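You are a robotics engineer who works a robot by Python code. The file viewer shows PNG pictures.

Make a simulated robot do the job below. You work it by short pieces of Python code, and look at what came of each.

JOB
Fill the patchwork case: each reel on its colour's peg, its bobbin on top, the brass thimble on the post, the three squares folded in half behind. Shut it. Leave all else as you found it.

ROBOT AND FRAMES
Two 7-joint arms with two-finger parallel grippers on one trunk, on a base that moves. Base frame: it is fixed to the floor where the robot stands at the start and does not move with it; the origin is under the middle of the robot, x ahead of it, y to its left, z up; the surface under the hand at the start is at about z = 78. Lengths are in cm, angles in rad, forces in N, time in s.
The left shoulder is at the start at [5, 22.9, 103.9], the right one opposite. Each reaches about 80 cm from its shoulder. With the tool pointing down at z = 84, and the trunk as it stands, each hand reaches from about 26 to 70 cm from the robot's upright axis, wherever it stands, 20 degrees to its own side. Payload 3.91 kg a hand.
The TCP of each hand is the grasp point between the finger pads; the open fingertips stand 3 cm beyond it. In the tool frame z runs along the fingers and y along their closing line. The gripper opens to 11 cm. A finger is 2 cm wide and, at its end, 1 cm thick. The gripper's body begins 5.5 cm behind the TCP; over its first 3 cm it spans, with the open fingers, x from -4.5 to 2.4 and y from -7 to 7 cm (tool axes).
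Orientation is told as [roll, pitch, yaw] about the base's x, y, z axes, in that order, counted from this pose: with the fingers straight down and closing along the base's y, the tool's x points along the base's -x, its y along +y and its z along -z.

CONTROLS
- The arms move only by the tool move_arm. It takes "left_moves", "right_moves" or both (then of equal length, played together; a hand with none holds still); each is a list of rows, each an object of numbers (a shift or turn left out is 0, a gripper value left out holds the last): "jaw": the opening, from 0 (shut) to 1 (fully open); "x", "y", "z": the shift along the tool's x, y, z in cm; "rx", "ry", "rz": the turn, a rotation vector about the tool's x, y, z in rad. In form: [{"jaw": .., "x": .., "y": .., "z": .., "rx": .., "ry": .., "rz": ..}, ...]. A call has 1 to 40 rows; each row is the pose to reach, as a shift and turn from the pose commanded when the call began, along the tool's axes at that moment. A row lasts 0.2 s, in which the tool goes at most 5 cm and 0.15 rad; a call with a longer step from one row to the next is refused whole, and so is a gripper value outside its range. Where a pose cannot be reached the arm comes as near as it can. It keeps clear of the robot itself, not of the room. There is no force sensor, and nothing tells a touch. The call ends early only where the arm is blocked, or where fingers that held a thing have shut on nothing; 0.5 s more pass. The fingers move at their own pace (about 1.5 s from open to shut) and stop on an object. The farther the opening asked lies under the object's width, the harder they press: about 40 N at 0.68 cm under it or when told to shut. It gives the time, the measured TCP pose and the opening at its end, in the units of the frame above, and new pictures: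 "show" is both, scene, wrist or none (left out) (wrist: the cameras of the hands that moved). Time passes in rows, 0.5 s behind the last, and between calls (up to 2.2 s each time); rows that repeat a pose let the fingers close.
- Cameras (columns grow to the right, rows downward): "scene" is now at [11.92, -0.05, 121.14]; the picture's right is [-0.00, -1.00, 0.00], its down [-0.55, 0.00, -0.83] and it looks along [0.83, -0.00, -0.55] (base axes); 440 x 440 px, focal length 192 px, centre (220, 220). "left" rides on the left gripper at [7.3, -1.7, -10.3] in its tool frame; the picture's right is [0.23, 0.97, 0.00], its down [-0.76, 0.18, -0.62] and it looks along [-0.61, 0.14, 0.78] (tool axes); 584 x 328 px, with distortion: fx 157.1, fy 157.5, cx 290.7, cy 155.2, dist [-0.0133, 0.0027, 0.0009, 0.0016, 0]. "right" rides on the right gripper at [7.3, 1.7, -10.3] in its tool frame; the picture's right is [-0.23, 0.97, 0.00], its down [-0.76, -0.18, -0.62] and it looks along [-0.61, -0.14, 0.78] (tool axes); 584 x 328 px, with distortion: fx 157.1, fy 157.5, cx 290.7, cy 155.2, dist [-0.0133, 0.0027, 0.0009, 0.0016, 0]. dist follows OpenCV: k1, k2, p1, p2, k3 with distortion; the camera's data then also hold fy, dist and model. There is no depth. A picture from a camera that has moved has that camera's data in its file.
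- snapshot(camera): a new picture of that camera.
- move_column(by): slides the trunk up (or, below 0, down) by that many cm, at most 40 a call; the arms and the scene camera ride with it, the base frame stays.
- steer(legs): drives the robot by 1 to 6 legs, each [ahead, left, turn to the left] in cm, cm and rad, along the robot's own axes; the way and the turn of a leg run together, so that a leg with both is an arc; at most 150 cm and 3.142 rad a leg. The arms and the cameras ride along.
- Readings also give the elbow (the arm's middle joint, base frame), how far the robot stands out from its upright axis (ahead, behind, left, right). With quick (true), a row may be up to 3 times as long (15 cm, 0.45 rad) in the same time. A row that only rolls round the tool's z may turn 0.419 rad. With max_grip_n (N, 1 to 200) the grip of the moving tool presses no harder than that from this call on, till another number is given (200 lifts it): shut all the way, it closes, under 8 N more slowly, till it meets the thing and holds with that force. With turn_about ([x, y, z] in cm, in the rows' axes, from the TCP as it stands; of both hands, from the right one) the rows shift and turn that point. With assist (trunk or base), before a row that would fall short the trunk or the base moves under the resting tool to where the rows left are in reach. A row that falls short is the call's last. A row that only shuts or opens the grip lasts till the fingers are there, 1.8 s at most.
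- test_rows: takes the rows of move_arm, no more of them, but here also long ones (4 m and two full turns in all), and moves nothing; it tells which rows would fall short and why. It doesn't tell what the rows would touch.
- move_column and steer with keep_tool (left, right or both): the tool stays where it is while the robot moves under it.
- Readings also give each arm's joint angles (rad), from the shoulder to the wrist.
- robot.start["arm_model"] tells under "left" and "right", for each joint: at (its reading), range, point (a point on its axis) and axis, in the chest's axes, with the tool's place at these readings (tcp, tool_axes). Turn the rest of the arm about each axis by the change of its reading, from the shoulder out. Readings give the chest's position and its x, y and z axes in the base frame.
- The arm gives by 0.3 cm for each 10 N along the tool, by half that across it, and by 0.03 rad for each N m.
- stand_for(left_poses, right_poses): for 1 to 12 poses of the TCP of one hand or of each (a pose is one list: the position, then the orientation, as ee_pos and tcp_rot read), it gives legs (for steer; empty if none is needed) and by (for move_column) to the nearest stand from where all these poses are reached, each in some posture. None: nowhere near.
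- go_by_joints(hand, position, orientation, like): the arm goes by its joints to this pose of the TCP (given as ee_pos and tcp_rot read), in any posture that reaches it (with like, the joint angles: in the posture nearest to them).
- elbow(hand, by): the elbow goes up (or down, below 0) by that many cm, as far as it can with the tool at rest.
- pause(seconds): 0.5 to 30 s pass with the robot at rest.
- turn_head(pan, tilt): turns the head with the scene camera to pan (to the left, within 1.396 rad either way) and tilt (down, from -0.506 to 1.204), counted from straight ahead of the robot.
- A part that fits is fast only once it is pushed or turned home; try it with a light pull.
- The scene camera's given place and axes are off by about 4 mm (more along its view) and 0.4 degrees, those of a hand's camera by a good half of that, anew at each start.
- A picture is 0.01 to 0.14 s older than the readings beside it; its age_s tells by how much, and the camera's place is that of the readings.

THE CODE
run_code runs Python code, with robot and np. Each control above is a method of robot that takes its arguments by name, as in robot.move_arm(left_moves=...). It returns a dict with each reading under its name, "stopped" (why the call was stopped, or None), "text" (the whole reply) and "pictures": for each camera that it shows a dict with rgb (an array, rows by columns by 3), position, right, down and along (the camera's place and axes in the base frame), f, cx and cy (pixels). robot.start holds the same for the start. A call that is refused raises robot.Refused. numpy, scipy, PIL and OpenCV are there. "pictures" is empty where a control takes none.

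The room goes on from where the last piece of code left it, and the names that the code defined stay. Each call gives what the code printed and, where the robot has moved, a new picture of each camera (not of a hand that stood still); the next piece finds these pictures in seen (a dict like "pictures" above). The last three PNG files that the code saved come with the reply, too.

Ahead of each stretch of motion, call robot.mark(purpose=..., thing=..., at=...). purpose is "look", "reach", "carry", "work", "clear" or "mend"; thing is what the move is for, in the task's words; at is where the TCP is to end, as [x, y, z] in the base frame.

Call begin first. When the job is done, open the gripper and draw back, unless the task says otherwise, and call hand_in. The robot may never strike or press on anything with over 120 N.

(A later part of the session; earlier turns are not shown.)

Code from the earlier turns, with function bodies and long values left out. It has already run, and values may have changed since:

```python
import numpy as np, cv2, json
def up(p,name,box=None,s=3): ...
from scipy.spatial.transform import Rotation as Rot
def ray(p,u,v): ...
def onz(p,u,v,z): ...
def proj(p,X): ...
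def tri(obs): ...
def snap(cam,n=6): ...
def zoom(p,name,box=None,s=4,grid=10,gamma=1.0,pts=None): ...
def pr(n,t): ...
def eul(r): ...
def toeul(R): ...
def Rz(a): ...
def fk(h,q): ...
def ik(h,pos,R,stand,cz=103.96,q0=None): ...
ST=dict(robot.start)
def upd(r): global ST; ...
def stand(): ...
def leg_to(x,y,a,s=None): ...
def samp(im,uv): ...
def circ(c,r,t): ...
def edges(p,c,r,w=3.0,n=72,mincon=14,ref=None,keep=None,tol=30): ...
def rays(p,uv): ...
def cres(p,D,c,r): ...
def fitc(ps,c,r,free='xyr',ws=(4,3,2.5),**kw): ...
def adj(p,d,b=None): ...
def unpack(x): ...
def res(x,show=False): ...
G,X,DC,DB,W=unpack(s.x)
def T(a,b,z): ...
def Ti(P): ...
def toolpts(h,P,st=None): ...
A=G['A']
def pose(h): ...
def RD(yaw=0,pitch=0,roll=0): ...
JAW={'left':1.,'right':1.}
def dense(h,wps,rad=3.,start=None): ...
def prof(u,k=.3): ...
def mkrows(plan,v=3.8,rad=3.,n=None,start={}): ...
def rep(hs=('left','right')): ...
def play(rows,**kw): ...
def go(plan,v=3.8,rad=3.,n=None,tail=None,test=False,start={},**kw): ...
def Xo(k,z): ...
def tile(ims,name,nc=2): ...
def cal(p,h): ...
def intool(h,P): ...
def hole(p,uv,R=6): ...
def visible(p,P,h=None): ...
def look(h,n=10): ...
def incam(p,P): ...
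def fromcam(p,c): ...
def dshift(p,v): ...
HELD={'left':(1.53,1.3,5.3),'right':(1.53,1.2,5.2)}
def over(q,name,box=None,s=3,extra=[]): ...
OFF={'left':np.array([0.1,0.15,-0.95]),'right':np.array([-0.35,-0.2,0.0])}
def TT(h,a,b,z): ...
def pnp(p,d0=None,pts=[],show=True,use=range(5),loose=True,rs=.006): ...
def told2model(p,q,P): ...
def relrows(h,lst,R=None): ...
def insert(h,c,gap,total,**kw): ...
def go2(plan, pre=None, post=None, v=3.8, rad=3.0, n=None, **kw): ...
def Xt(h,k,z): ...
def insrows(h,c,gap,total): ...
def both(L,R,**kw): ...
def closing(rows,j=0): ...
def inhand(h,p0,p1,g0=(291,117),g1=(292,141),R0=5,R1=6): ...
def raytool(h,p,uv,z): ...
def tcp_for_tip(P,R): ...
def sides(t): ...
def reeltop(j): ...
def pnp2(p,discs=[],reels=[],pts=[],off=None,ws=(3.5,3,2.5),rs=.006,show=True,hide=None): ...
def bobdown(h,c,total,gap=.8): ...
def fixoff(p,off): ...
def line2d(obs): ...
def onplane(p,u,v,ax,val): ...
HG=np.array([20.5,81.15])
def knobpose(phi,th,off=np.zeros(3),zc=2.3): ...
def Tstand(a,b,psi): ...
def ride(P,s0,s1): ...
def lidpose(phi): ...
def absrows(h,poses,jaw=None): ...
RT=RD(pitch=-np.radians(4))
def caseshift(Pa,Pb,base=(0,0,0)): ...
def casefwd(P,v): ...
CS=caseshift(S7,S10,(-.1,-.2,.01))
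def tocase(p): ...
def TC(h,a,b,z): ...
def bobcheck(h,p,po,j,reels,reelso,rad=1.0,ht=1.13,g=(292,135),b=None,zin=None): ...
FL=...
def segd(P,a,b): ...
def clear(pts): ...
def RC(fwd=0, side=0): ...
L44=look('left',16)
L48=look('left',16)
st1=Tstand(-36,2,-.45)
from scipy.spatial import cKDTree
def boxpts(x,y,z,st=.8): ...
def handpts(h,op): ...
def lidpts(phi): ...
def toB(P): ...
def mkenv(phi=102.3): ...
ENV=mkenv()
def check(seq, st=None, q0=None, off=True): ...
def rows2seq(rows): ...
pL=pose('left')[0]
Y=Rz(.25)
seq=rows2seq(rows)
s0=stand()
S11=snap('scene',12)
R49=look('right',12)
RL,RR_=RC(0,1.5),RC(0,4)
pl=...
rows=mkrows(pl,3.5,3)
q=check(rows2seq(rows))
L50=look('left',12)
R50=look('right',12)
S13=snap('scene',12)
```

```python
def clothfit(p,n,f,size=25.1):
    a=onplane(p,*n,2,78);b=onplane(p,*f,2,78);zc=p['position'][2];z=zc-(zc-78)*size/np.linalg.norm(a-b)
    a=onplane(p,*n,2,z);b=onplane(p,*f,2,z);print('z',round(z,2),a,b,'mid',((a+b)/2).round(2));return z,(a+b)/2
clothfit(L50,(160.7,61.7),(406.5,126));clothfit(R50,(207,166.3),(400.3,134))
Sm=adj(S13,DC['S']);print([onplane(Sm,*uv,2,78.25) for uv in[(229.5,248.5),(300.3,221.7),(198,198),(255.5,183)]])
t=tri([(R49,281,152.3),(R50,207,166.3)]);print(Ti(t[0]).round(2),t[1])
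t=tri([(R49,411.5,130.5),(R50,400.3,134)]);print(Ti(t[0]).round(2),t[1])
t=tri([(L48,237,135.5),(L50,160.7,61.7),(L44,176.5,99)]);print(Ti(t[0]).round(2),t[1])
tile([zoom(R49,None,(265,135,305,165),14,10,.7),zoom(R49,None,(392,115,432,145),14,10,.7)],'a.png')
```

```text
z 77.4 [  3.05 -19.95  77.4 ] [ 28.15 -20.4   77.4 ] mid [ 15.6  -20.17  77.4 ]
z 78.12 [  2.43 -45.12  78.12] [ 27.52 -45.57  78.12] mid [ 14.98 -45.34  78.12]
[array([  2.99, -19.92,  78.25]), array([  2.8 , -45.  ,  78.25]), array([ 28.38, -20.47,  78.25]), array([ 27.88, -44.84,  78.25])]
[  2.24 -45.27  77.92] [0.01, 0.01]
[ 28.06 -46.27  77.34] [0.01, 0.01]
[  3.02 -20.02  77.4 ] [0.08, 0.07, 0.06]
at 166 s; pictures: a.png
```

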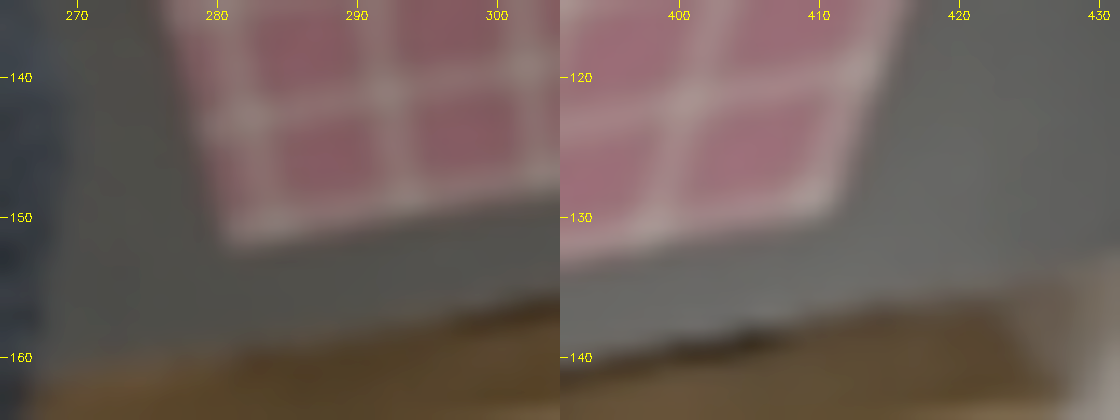

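```python
tl=tcp_for_tip(T(15.57,-22.5,77.2),RL);tr=tcp_for_tip(T(15.05,-40.3,77.9),RR_)
robot.mark(purpose='reach',thing="the pink square's middle line",at=list(tl))
r=play({'left_moves':absrows('left',[(tl+[0,0,z],RL) for z in(2.2,1.1,.45,.15,0)]),'right_moves':absrows('right',[(tr+[0,0,z],RR_) for z in(2.2,1.1,.45,.15,0)])})
print('short by',(pose('left')[0]-tl).round(2),(pose('right')[0]-tr).round(2))
L51=look('left',12);R51=look('right',12)
tile([zoom(L51,None,(220,85,370,175),8,10,.7),zoom(R51,None,(220,85,370,175),8,10,.7)],'a.png',1)
```

```text
left T [ 15.49 -22.36  80.9 ] rot [ 0.007 -0.033 -1.568] open 4.34 elbowT [  6.2   6.6 103.1] q [ 1.55  0.05 -1.7   0.92  1.63 -1.43 -0.25]
right T [ 14.99 -40.11  81.47] rot [ 0.002 -0.073 -1.574] open 4.42 elbowT [-14.7 -36.7 103.2] q [ 1.55  0.16 -1.73  0.61 -1.52  1.47 -1.56]
t 167.7 chest z 104.01
short by [-0.09  0.05  0.7 ] [-0.05 -0.03  0.58]
at 168 s; pictures: scene, right, left, a.png
```

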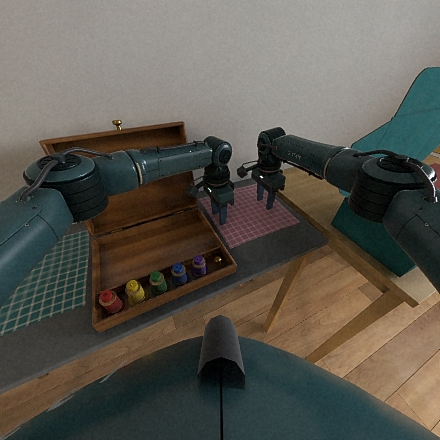

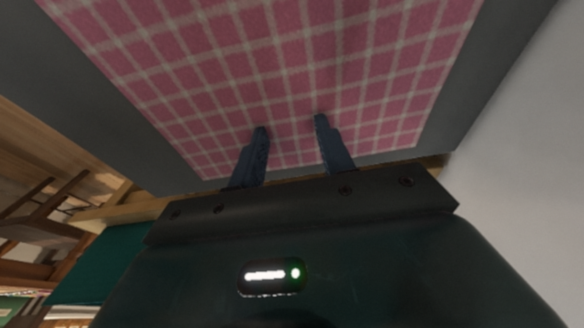

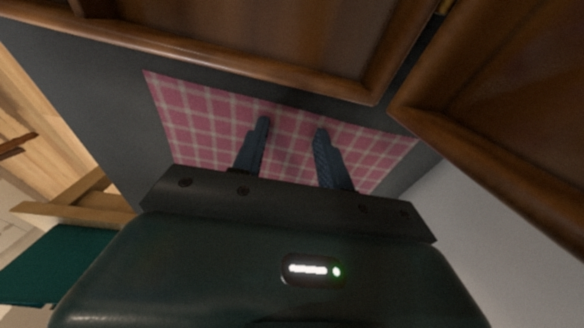

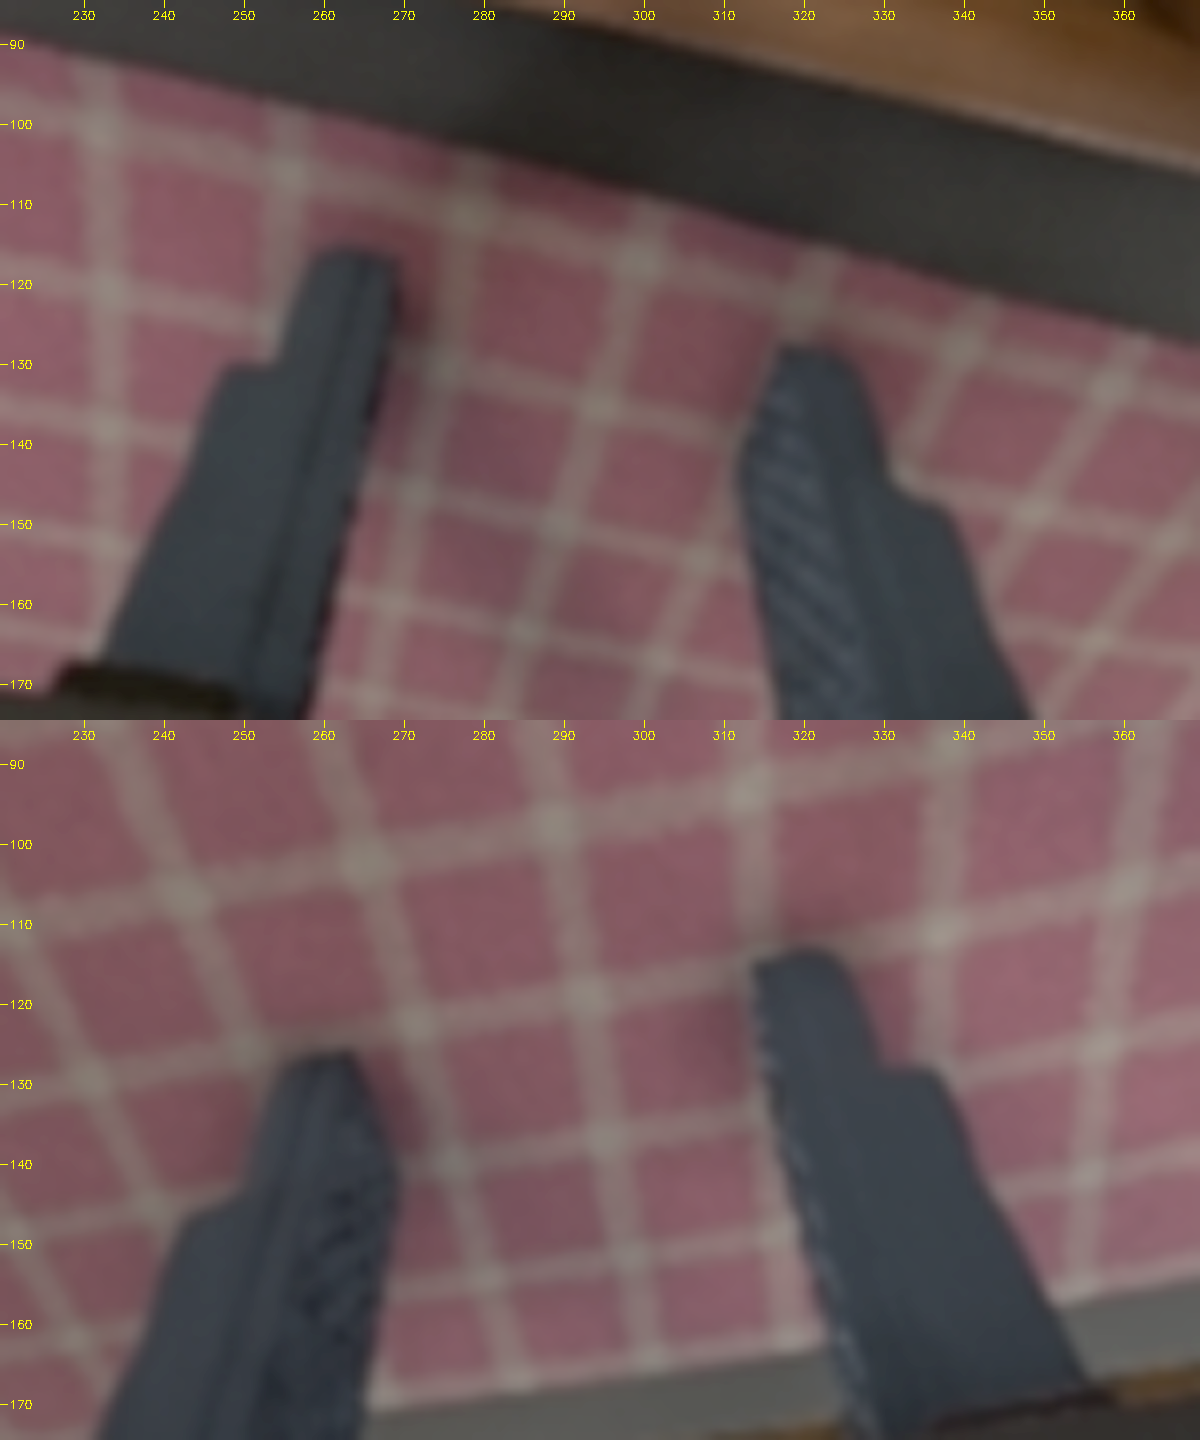

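```python
robot.mark(purpose='work',thing='the pink square, pinched along its middle line',at=list(pose('left')[0]))
js=[4.4,3.3,2.2,1.2,0,0]
r=play({'left_moves':[dict(z=-.48,jaw=j/11) for j in js],'right_moves':[dict(z=-.36,jaw=j/11) for j in js]},max_grip_n=25)
CMD={'left':tl+[0,0,.48],'right':tr+[0,0,.36]}
L52=look('left',12);R52=look('right',12);S14=snap('scene',12)
tile([zoom(L52,None,(140,50,440,180),4.5,10,.7),zoom(R52,None,(140,50,440,180),4.5,10,.7)],'a.png',1);zoom(S14,'b.png',(185,160,315,260),9,10,.7)
```

```text
left T [ 15.58 -22.34  80.91] rot [ 0.    -0.029 -1.573] open 0.21 elbowT [  6.2   6.6 103. ] q [ 1.55  0.05 -1.69  0.92  1.63 -1.43 -0.26]
right T [ 15.02 -40.08  81.47] rot [ 0.002 -0.072 -1.573] open 0.18 elbowT [-14.9 -36.8 103.2] q [ 1.56  0.16 -1.73  0.62 -1.52  1.47 -1.56]
t 171.3 chest z 104.0
at 171 s; pictures: scene, right, left, a.png, b.png
```

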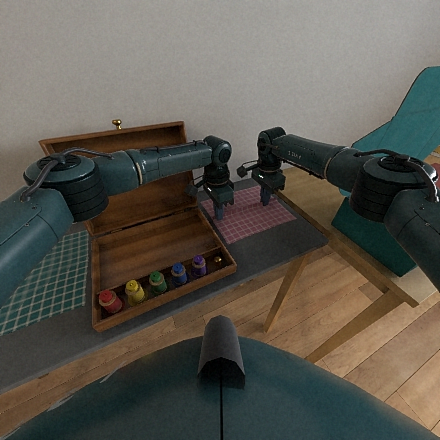

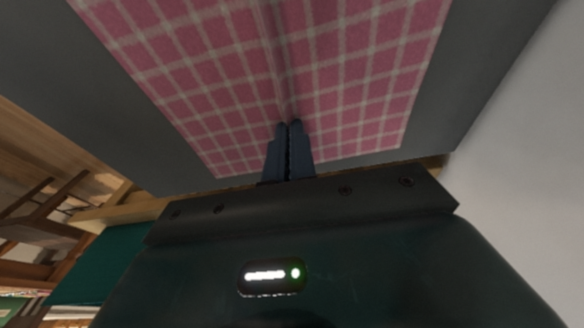

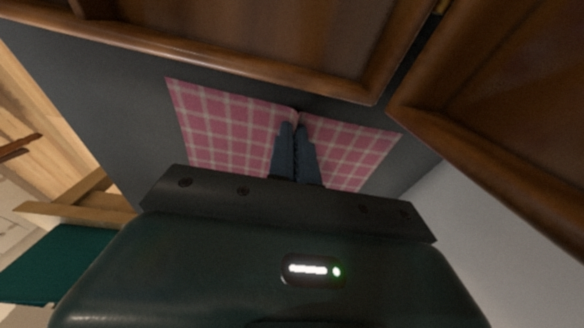

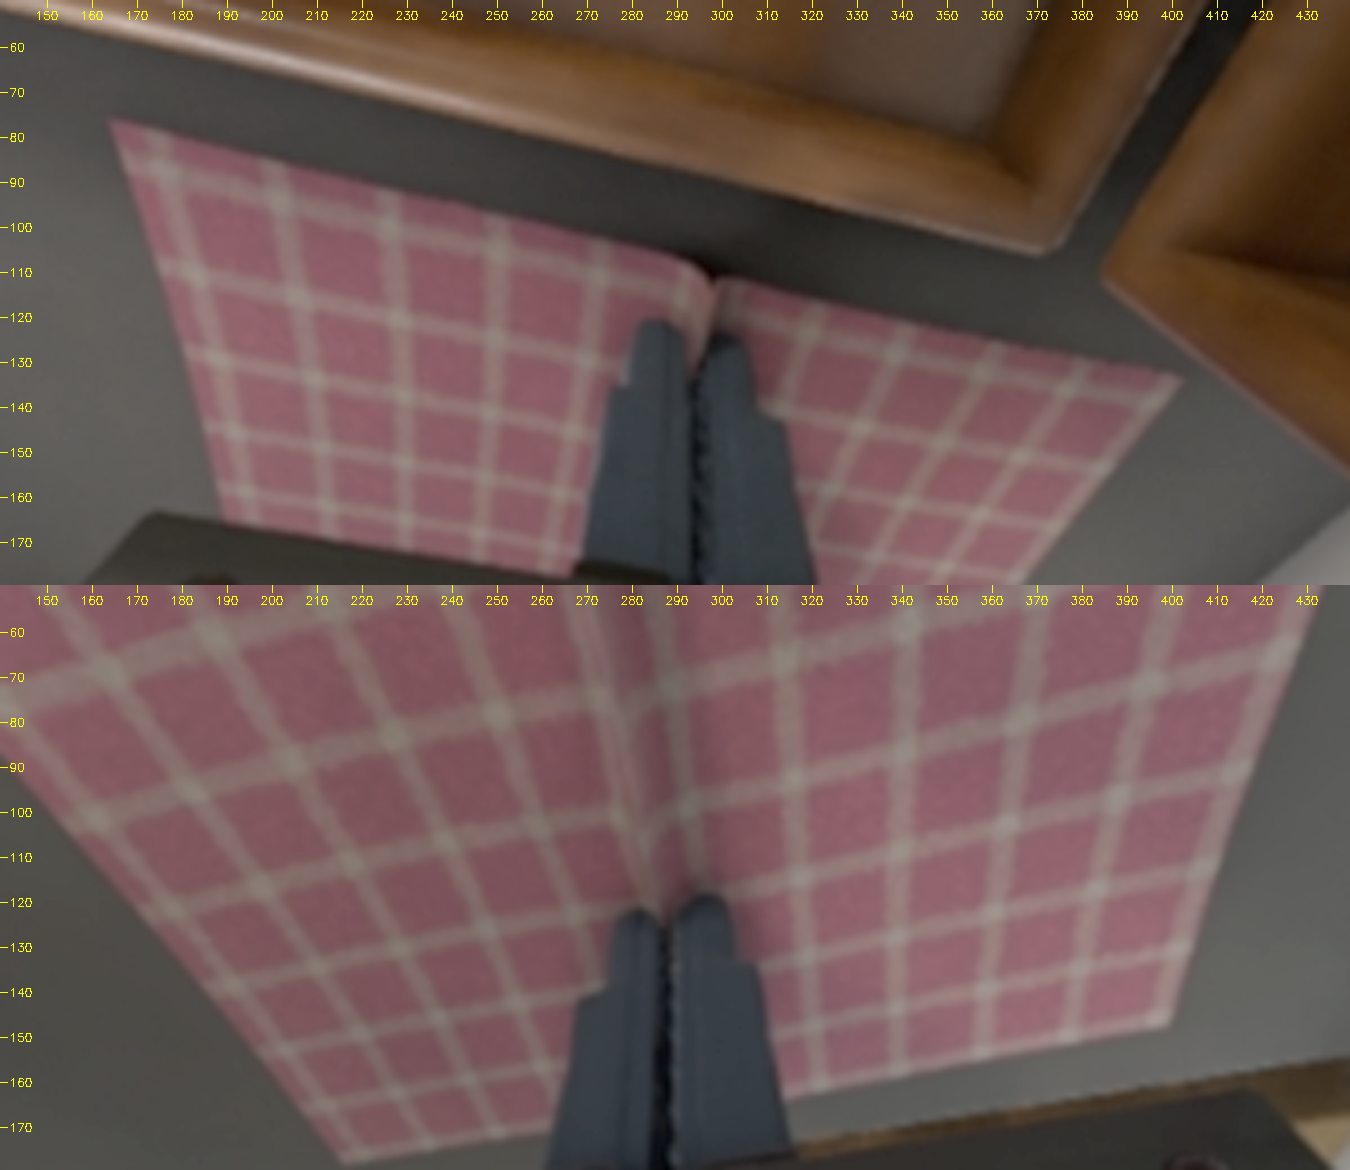

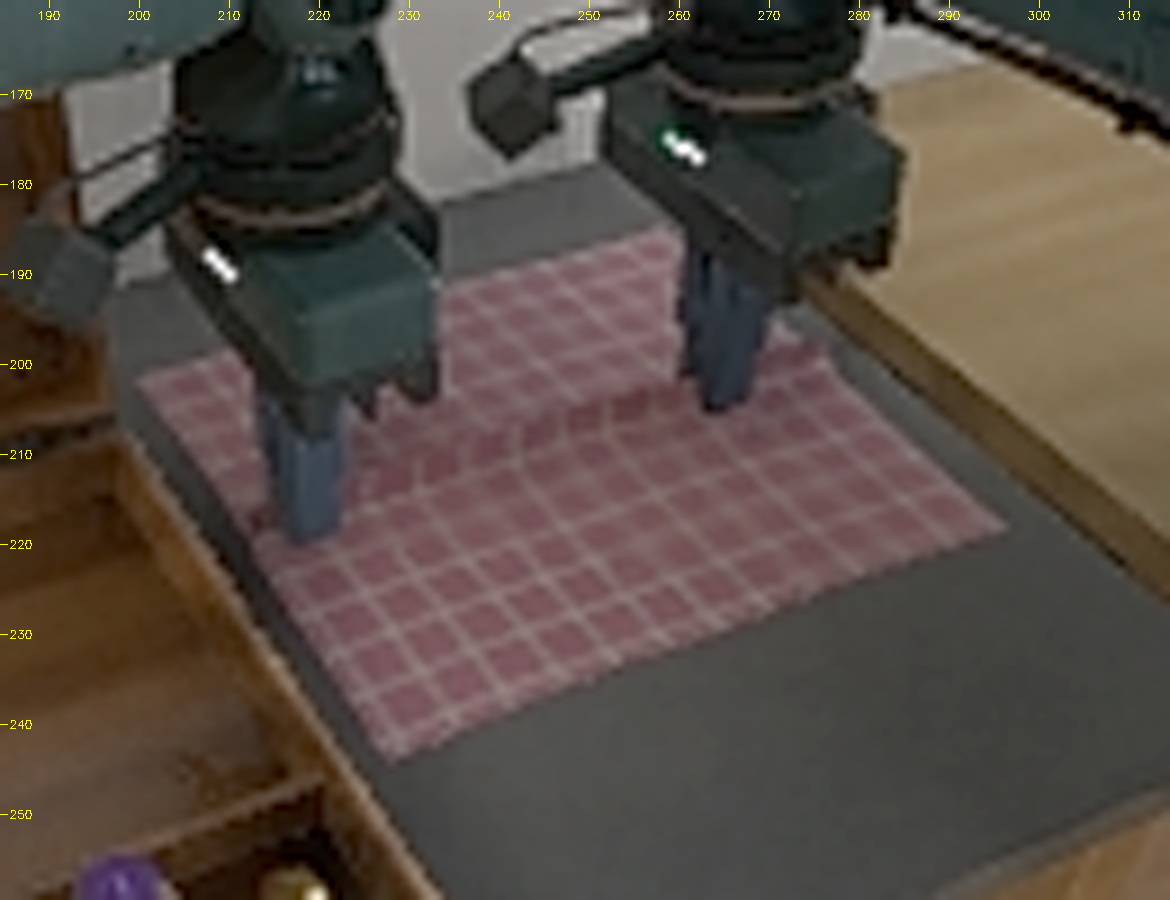

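```python
print([onplane(L52,*uv,2,77.4) for uv in[(164,76.3),(402,133.5)]],[onplane(R52,*uv,2,78.12) for uv in[(215.5,178.5),(399.5,147)]])
def grab():
    global TIP0,RG0
    TIP0={h:Ti(pose(h)[0]+3*pose(h)[1][:,2]) for h in('left','right')};RG0={h:pose(h)[1] for h in TIP0};print(TIP0)
grab()
def cpose(h,d,fwd,dh=(0,0,0)):
    R=Rz(A)@Rot.from_rotvec([0,-np.radians(fwd),0]).as_matrix()@Rz(-A)@RG0[h]
    return tcp_for_tip(T(*(TIP0[h]+np.array(d)+np.array(dh))),R),R
def crows(wps,v=3.,rad=3.,n=None,cur=None,start=None):
    # wps: [(de1,de2,dz,fwd)]; both hands share the same path
    W_=np.array([cur if cur is not None else CUR]+list(wps),float);L=np.maximum(np.linalg.norm(np.diff(W_[:,:3],axis=0),axis=1),np.abs(np.diff(W_[:,3]))*.4);S=np.r_[0,np.cumsum(np.maximum(L,1e-3))]
    lin=lambda s:np.array([np.interp(s,S,W_[:,k]) for k in range(4)])
    def at(s):
        for i in range(1,len(S)-1):
            r=min(rad,L[i-1]*.5,L[i]*.5)
            if abs(s-S[i])<r:
                u=(s-S[i]+r)/(2*r);return (1-u)**2*lin(S[i]-r)+2*u*(1-u)*W_[i]+u*u*lin(S[i]+r)
        return lin(s)
    N=n or int(np.ceil(S[-1]/v/.7));path=[at(S[-1]*prof((i+1)/N)) for i in range(N)]
    return {h+'_moves':absrows(h,[cpose(h,w[:3],w[3]) for w in path]) for h in('left','right')}
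CUR=(0,0,0,0);wp=[(0,0,6,0),(-1,0,14.5,12)]
rows=crows(wp,2.2);q=check(rows2seq(rows));print(robot.test_rows(**rows)['text'])
for k in rows:
    for x in rows[k]: x['z']-=.22
robot.mark(purpose='work',thing='the pink square, lifted by its middle so that it folds in half',at=list(cpose('left',wp[-1][:3],wp[-1][3])[0]))
r=play(rows);CUR=wp[-1]
L53=look('left',12);R53=look('right',12);S15=snap('scene',12)
tile([zoom(L53,None,(140,20,440,180),4,10,.7),zoom(R53,None,(140,20,440,180),4,10,.7)],'a.png',1);zoom(S15,'b.png',(175,110,325,250),8,10,.7)
```

```text
[array([  4.57, -20.12,  77.4 ]), array([ 26.09, -20.33,  77.4 ])] [array([  4.26, -45.22,  78.12]), array([ 25.81, -45.22,  78.12])]
{'left': array([ 15.58087424, -22.43136108,  77.91126141]), 'right': array([ 15.02358301, -40.29281461,  78.47777863])}
{'left elbowroom': (1.4, 9), 'left hand-case': (3.6, 0), 'left hand-lid': (1.5, 0), 'left arm-lid': (5.3, 0), 'right elbowroom': (1.5, 9), 'right arm-flap': (1.5, 1), 'hand-hand': (1.7, 0), 'hand-arm': (3.9, 0)}
every row is in reach
left T [ 13.98 -22.35  95.4 ] rot [ 0.203 -0.03  -1.578] open 0.21 elbowT [  5.8   7.8 112. ] q [ 1.83  0.08 -1.66  1.12  1.64 -1.57 -0.09]
right T [ 13.45 -40.07  95.96] rot [ 0.208 -0.066 -1.585] open 0.18 elbowT [-20.  -42.4 110.5] q [ 1.79  0.4  -1.64  1.03 -1.51  1.5  -1.38]
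t 173.8 chest z 104.11
at 174 s; pictures: scene, right, left, a.png, b.png
```

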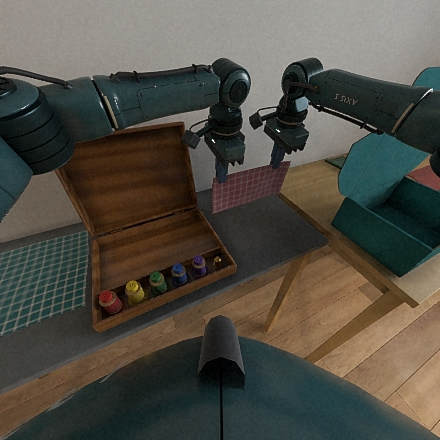

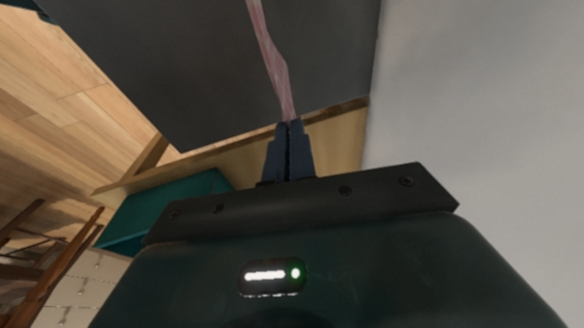

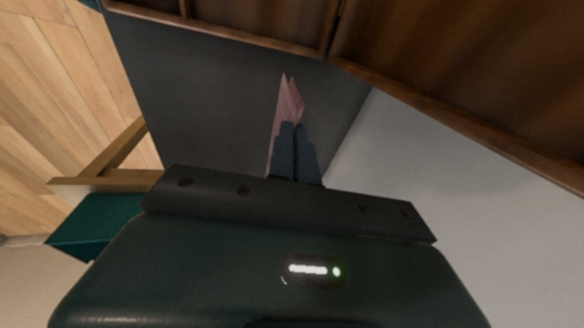

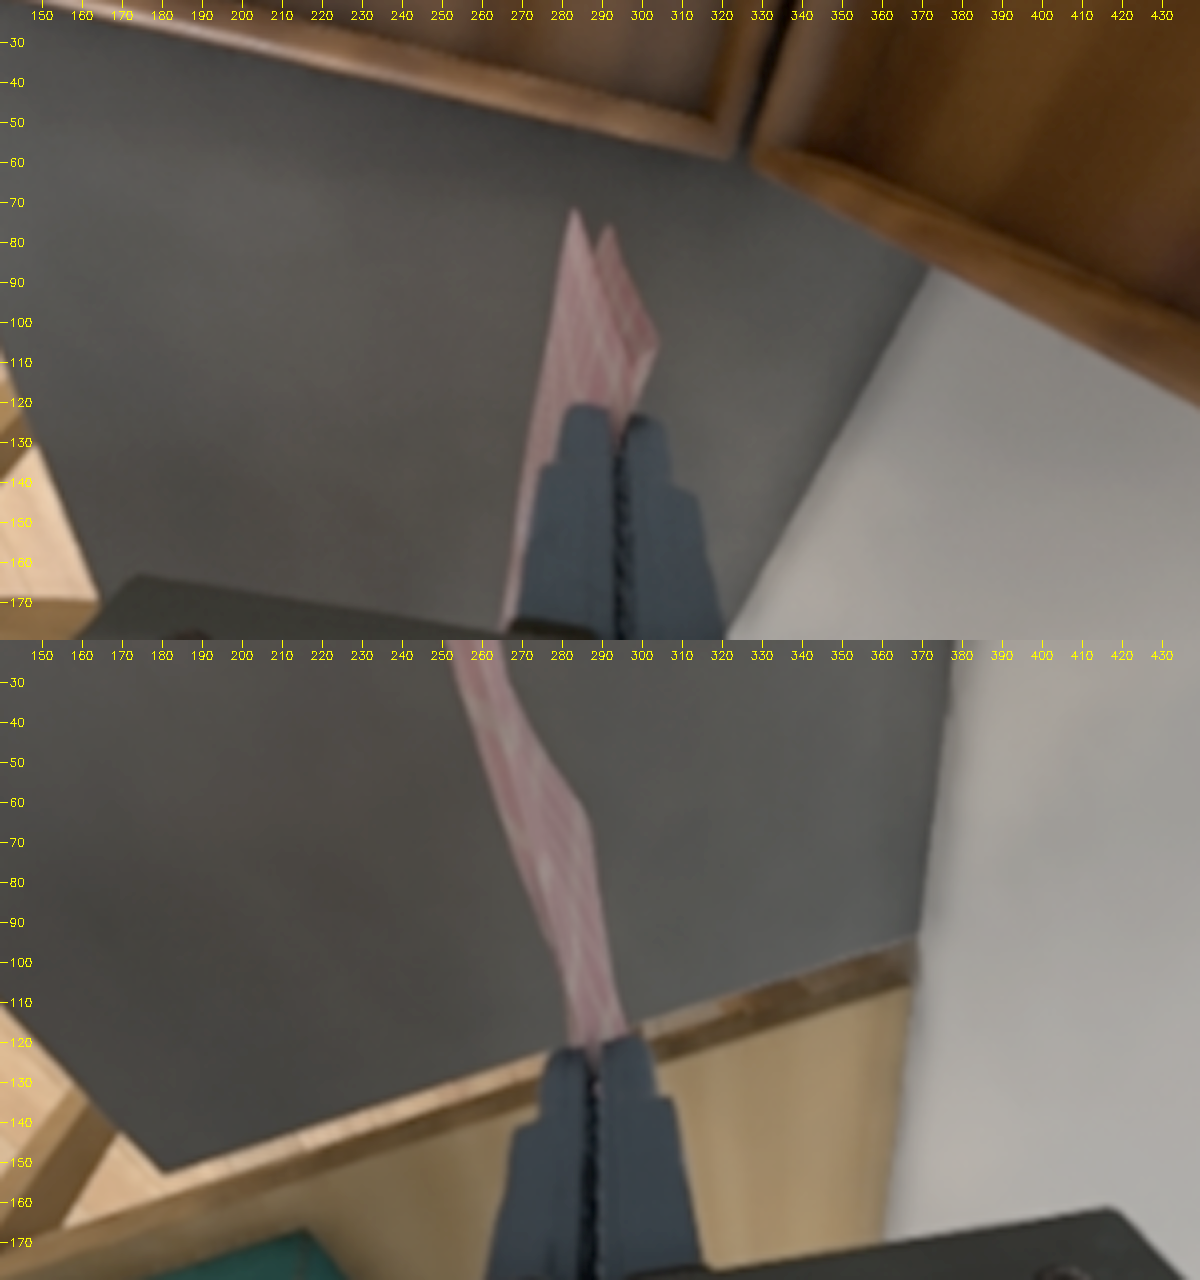

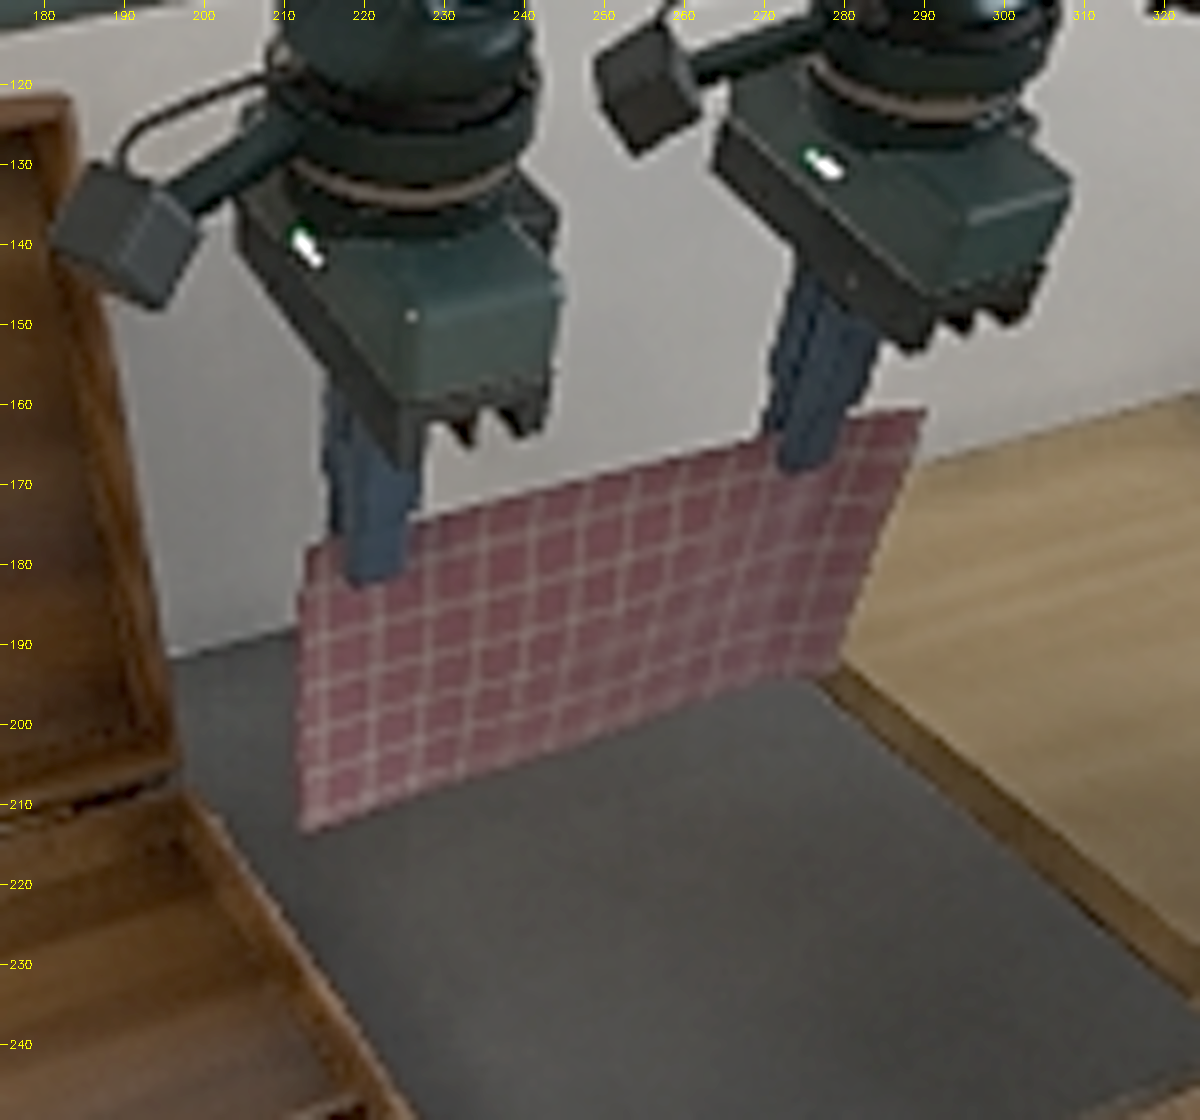

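```python
DH={'left':np.array([-.2,0,0]),'right':np.array([.25,0,0])}
def cpose(h,d,fwd):
    R=Rz(A)@Rot.from_rotvec([0,-np.radians(fwd),0]).as_matrix()@Rz(-A)@RG0[h]
    u=min(1,abs(d[1])/20);return tcp_for_tip(T(*(TIP0[h]+np.array(d)+DH[h]*u)),R),R
E1=15.5
wp=[(-1.5,10,15.3,20),(1.2,30.1,15,22),(17.6-E1,30.1,12.2,22)]
rows=crows(wp,3.2);q=check(rows2seq(rows));print(robot.test_rows(**rows)['text'])
lay=[(15.8-E1,30.1,10.2,22),(6.8-E1,30.1,1.7,22)]
r2=crows(lay,1.3,cur=wp[-1]);check(rows2seq(r2),q0=q)
t=tri([(L53,283.3,71.5),(adj(S15,DC['S']),212,213.7)]);print(Ti(t[0]).round(2),t[1])
```

```text
{'left elbowroom': (0.4, 10), 'left hand-lid': (4.1, 14), 'right elbowroom': (1.1, 5), 'right hand-lid': (5.0, 14), 'right arm-flap': (3.6, 0), 'hand-hand': (1.7, 0), 'hand-arm': (3.9, 0)}
every row is in reach
{'left elbowroom': (0.0, 14), 'left hand-case': (1.5, 16), 'left hand-lid': (4.2, 0), 'right elbowroom': (0.7, 15), 'right hand-case': (1.5, 16), 'right hand-lid': (5.1, 0), 'hand-hand': (1.7, 0), 'hand-arm': (4.0, 0)}
[ 14.81 -19.97  81.64] [0.07, 0.07]
at 174 s; pictures: scene
```

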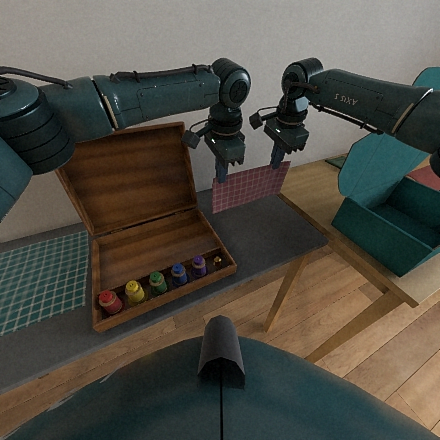

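```python
robot.mark(purpose='carry',thing="the folded pink square to the case's rear compartment",at=list(cpose('left',wp[-1][:3],wp[-1][3])[0]))
r=play(rows);CUR=wp[-1]
L54=look('left',12);R54=look('right',12);S16=snap('scene',12)
tile([zoom(L54,None,(140,20,440,180),4,10,.6),zoom(R54,None,(140,20,440,180),4,10,.6)],'a.png',1);zoom(S16,'b.png',(70,150,250,320),7,10,.7)
print(robot.test_rows(**crows(lay,1.3))['text'])
```

```text
left T [16.37  7.77 92.98] rot [ 0.386 -0.019 -1.587] open 0.21 elbowT [  3.7  37.8 109.3] q [ 1.93  1.09 -1.76  2.1   1.4  -1.53 -0.13]
right T [ 16.28 -10.04  93.41] rot [ 0.387 -0.068 -1.602] open 0.18 elbowT [-12.5 -29.6 110.9] q [ 1.81 -0.09 -1.66  1.21 -1.66  1.36 -0.68]
t 177.8 chest z 103.97
every row is in reach
at 178 s; pictures: scene, right, left, a.png, b.png
```

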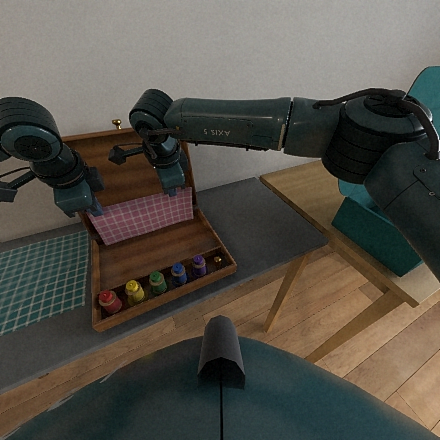

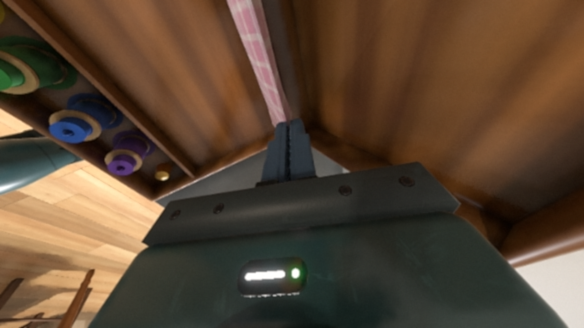

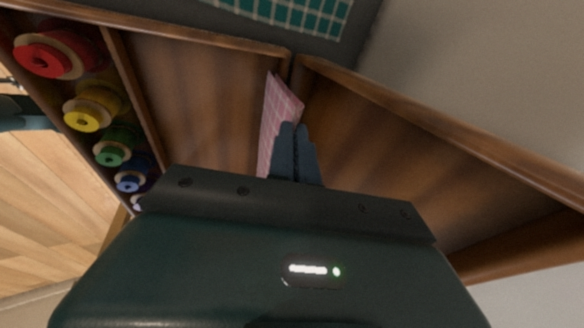

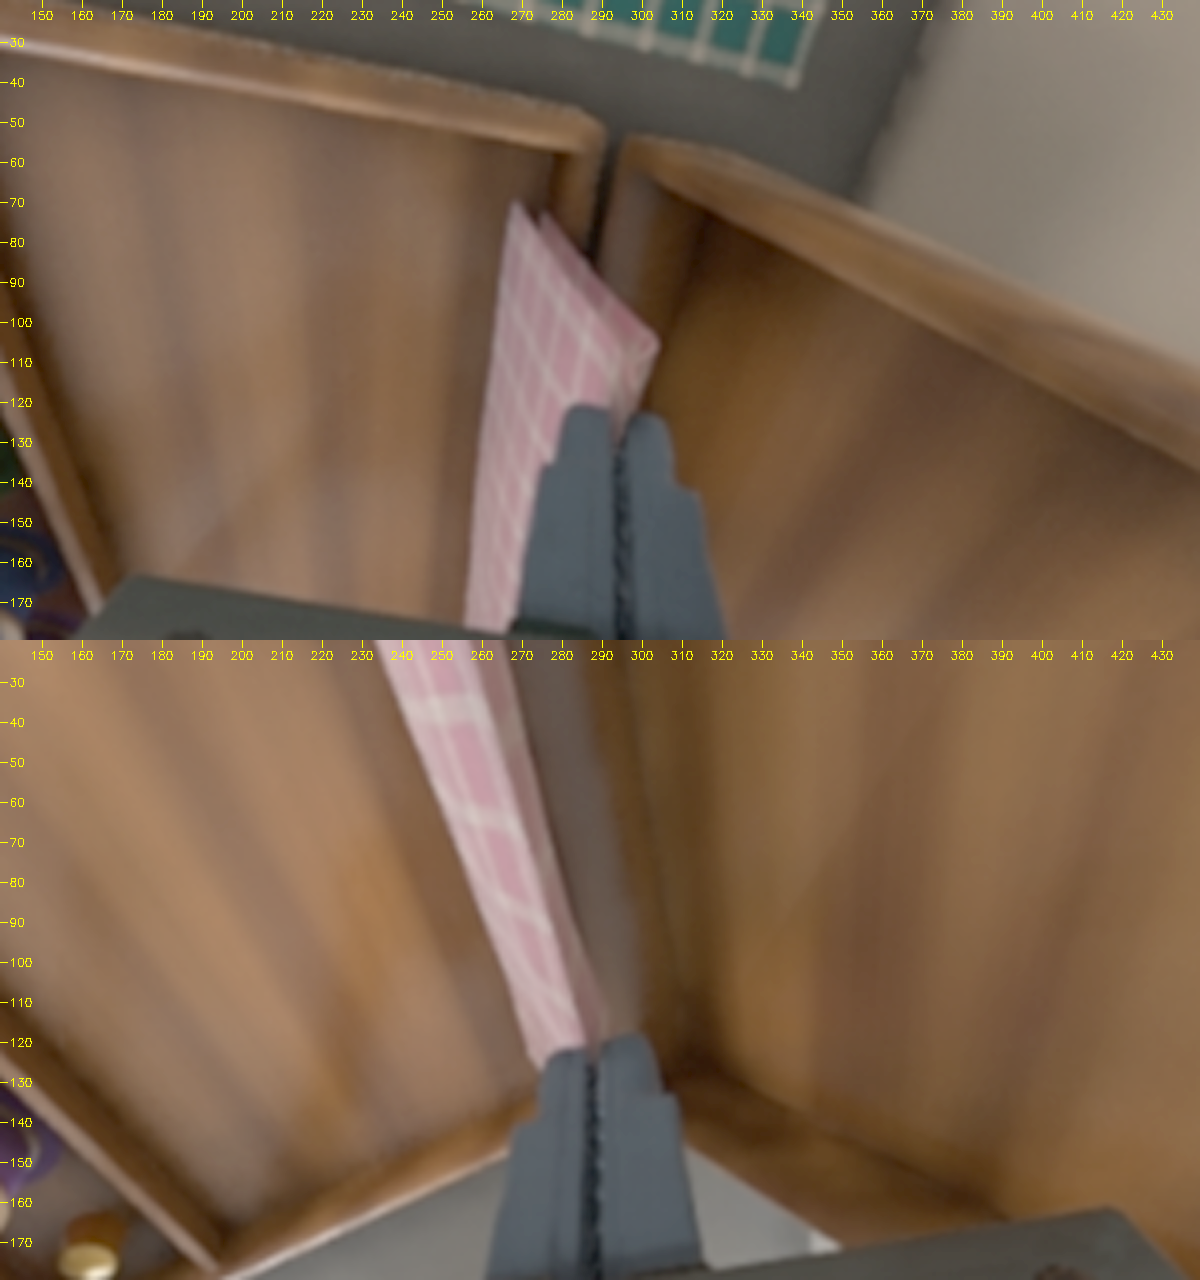

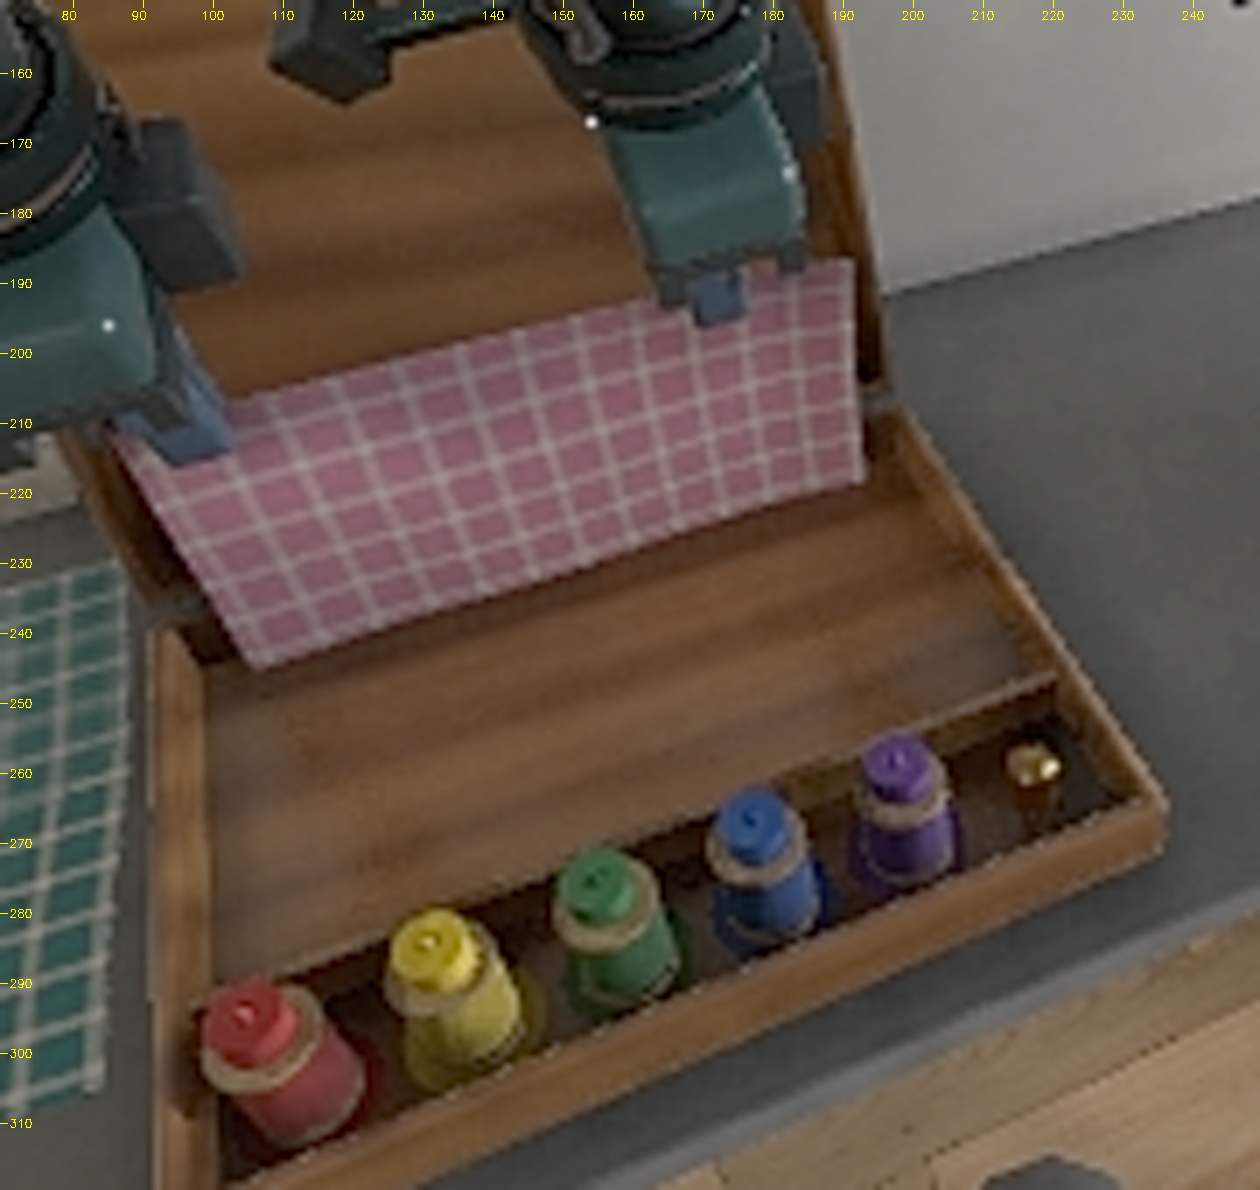

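```python
t=tri([(fixoff(L54,[.05,.1,-.9]),268.3,69.5),(adj(S16,DC['S']),106,245.3)]);print(Ti(t[0]).round(2),t[1])
print(onplane(adj(S16,DC['S']),193,218.5,2,t[0][2]))
assert 79.1<t[0][2]<80.6
dzt=CUR[2]-(t[0][2]-79.15)
print('touch at dz',dzt)
lay=[(17.5-E1,30.1,dzt-.15,22),(15.3-E1,30.1,dzt-1.0,22),(6.8-E1,30.1,1.7,22)]
rows=crows(lay,1.3,rad=1.5)
robot.mark(purpose='carry',thing='the folded pink square, laid flat behind the pegs',at=list(cpose('left',lay[-1][:3],22)[0]))
r=play(rows);CUR=lay[-1]
L55=look('left',12);R55=look('right',12);S17=snap('scene',12)
tile([zoom(L55,None,(200,40,500,190),4,10,.6),zoom(R55,None,(200,20,500,180),4,10,.6)],'a.png',1);zoom(S17,'b.png',(70,180,250,320),7,10,.7)
```

```text
[17.91 10.01 79.18] [0.13, 0.13]
[ 17.77 -14.81  79.18]
touch at dz 12.16998189056083
left T [ 5.56  7.72 82.33] rot [ 0.39  -0.035 -1.581] open 0.21 elbowT [  4.6  37.2 106. ] q [ 1.73  1.07 -1.94  2.48  1.05 -1.46  0.34]
right T [ 5.39 -9.99 82.97] rot [ 0.389 -0.066 -1.599] open 0.18 elbowT [-14.1 -34.9 108.2] q [ 1.72  0.09 -1.83  1.78 -1.88  1.25 -0.24]
t 181.5 chest z 104.11
at 182 s; pictures: scene, right, left, a.png, b.png
```

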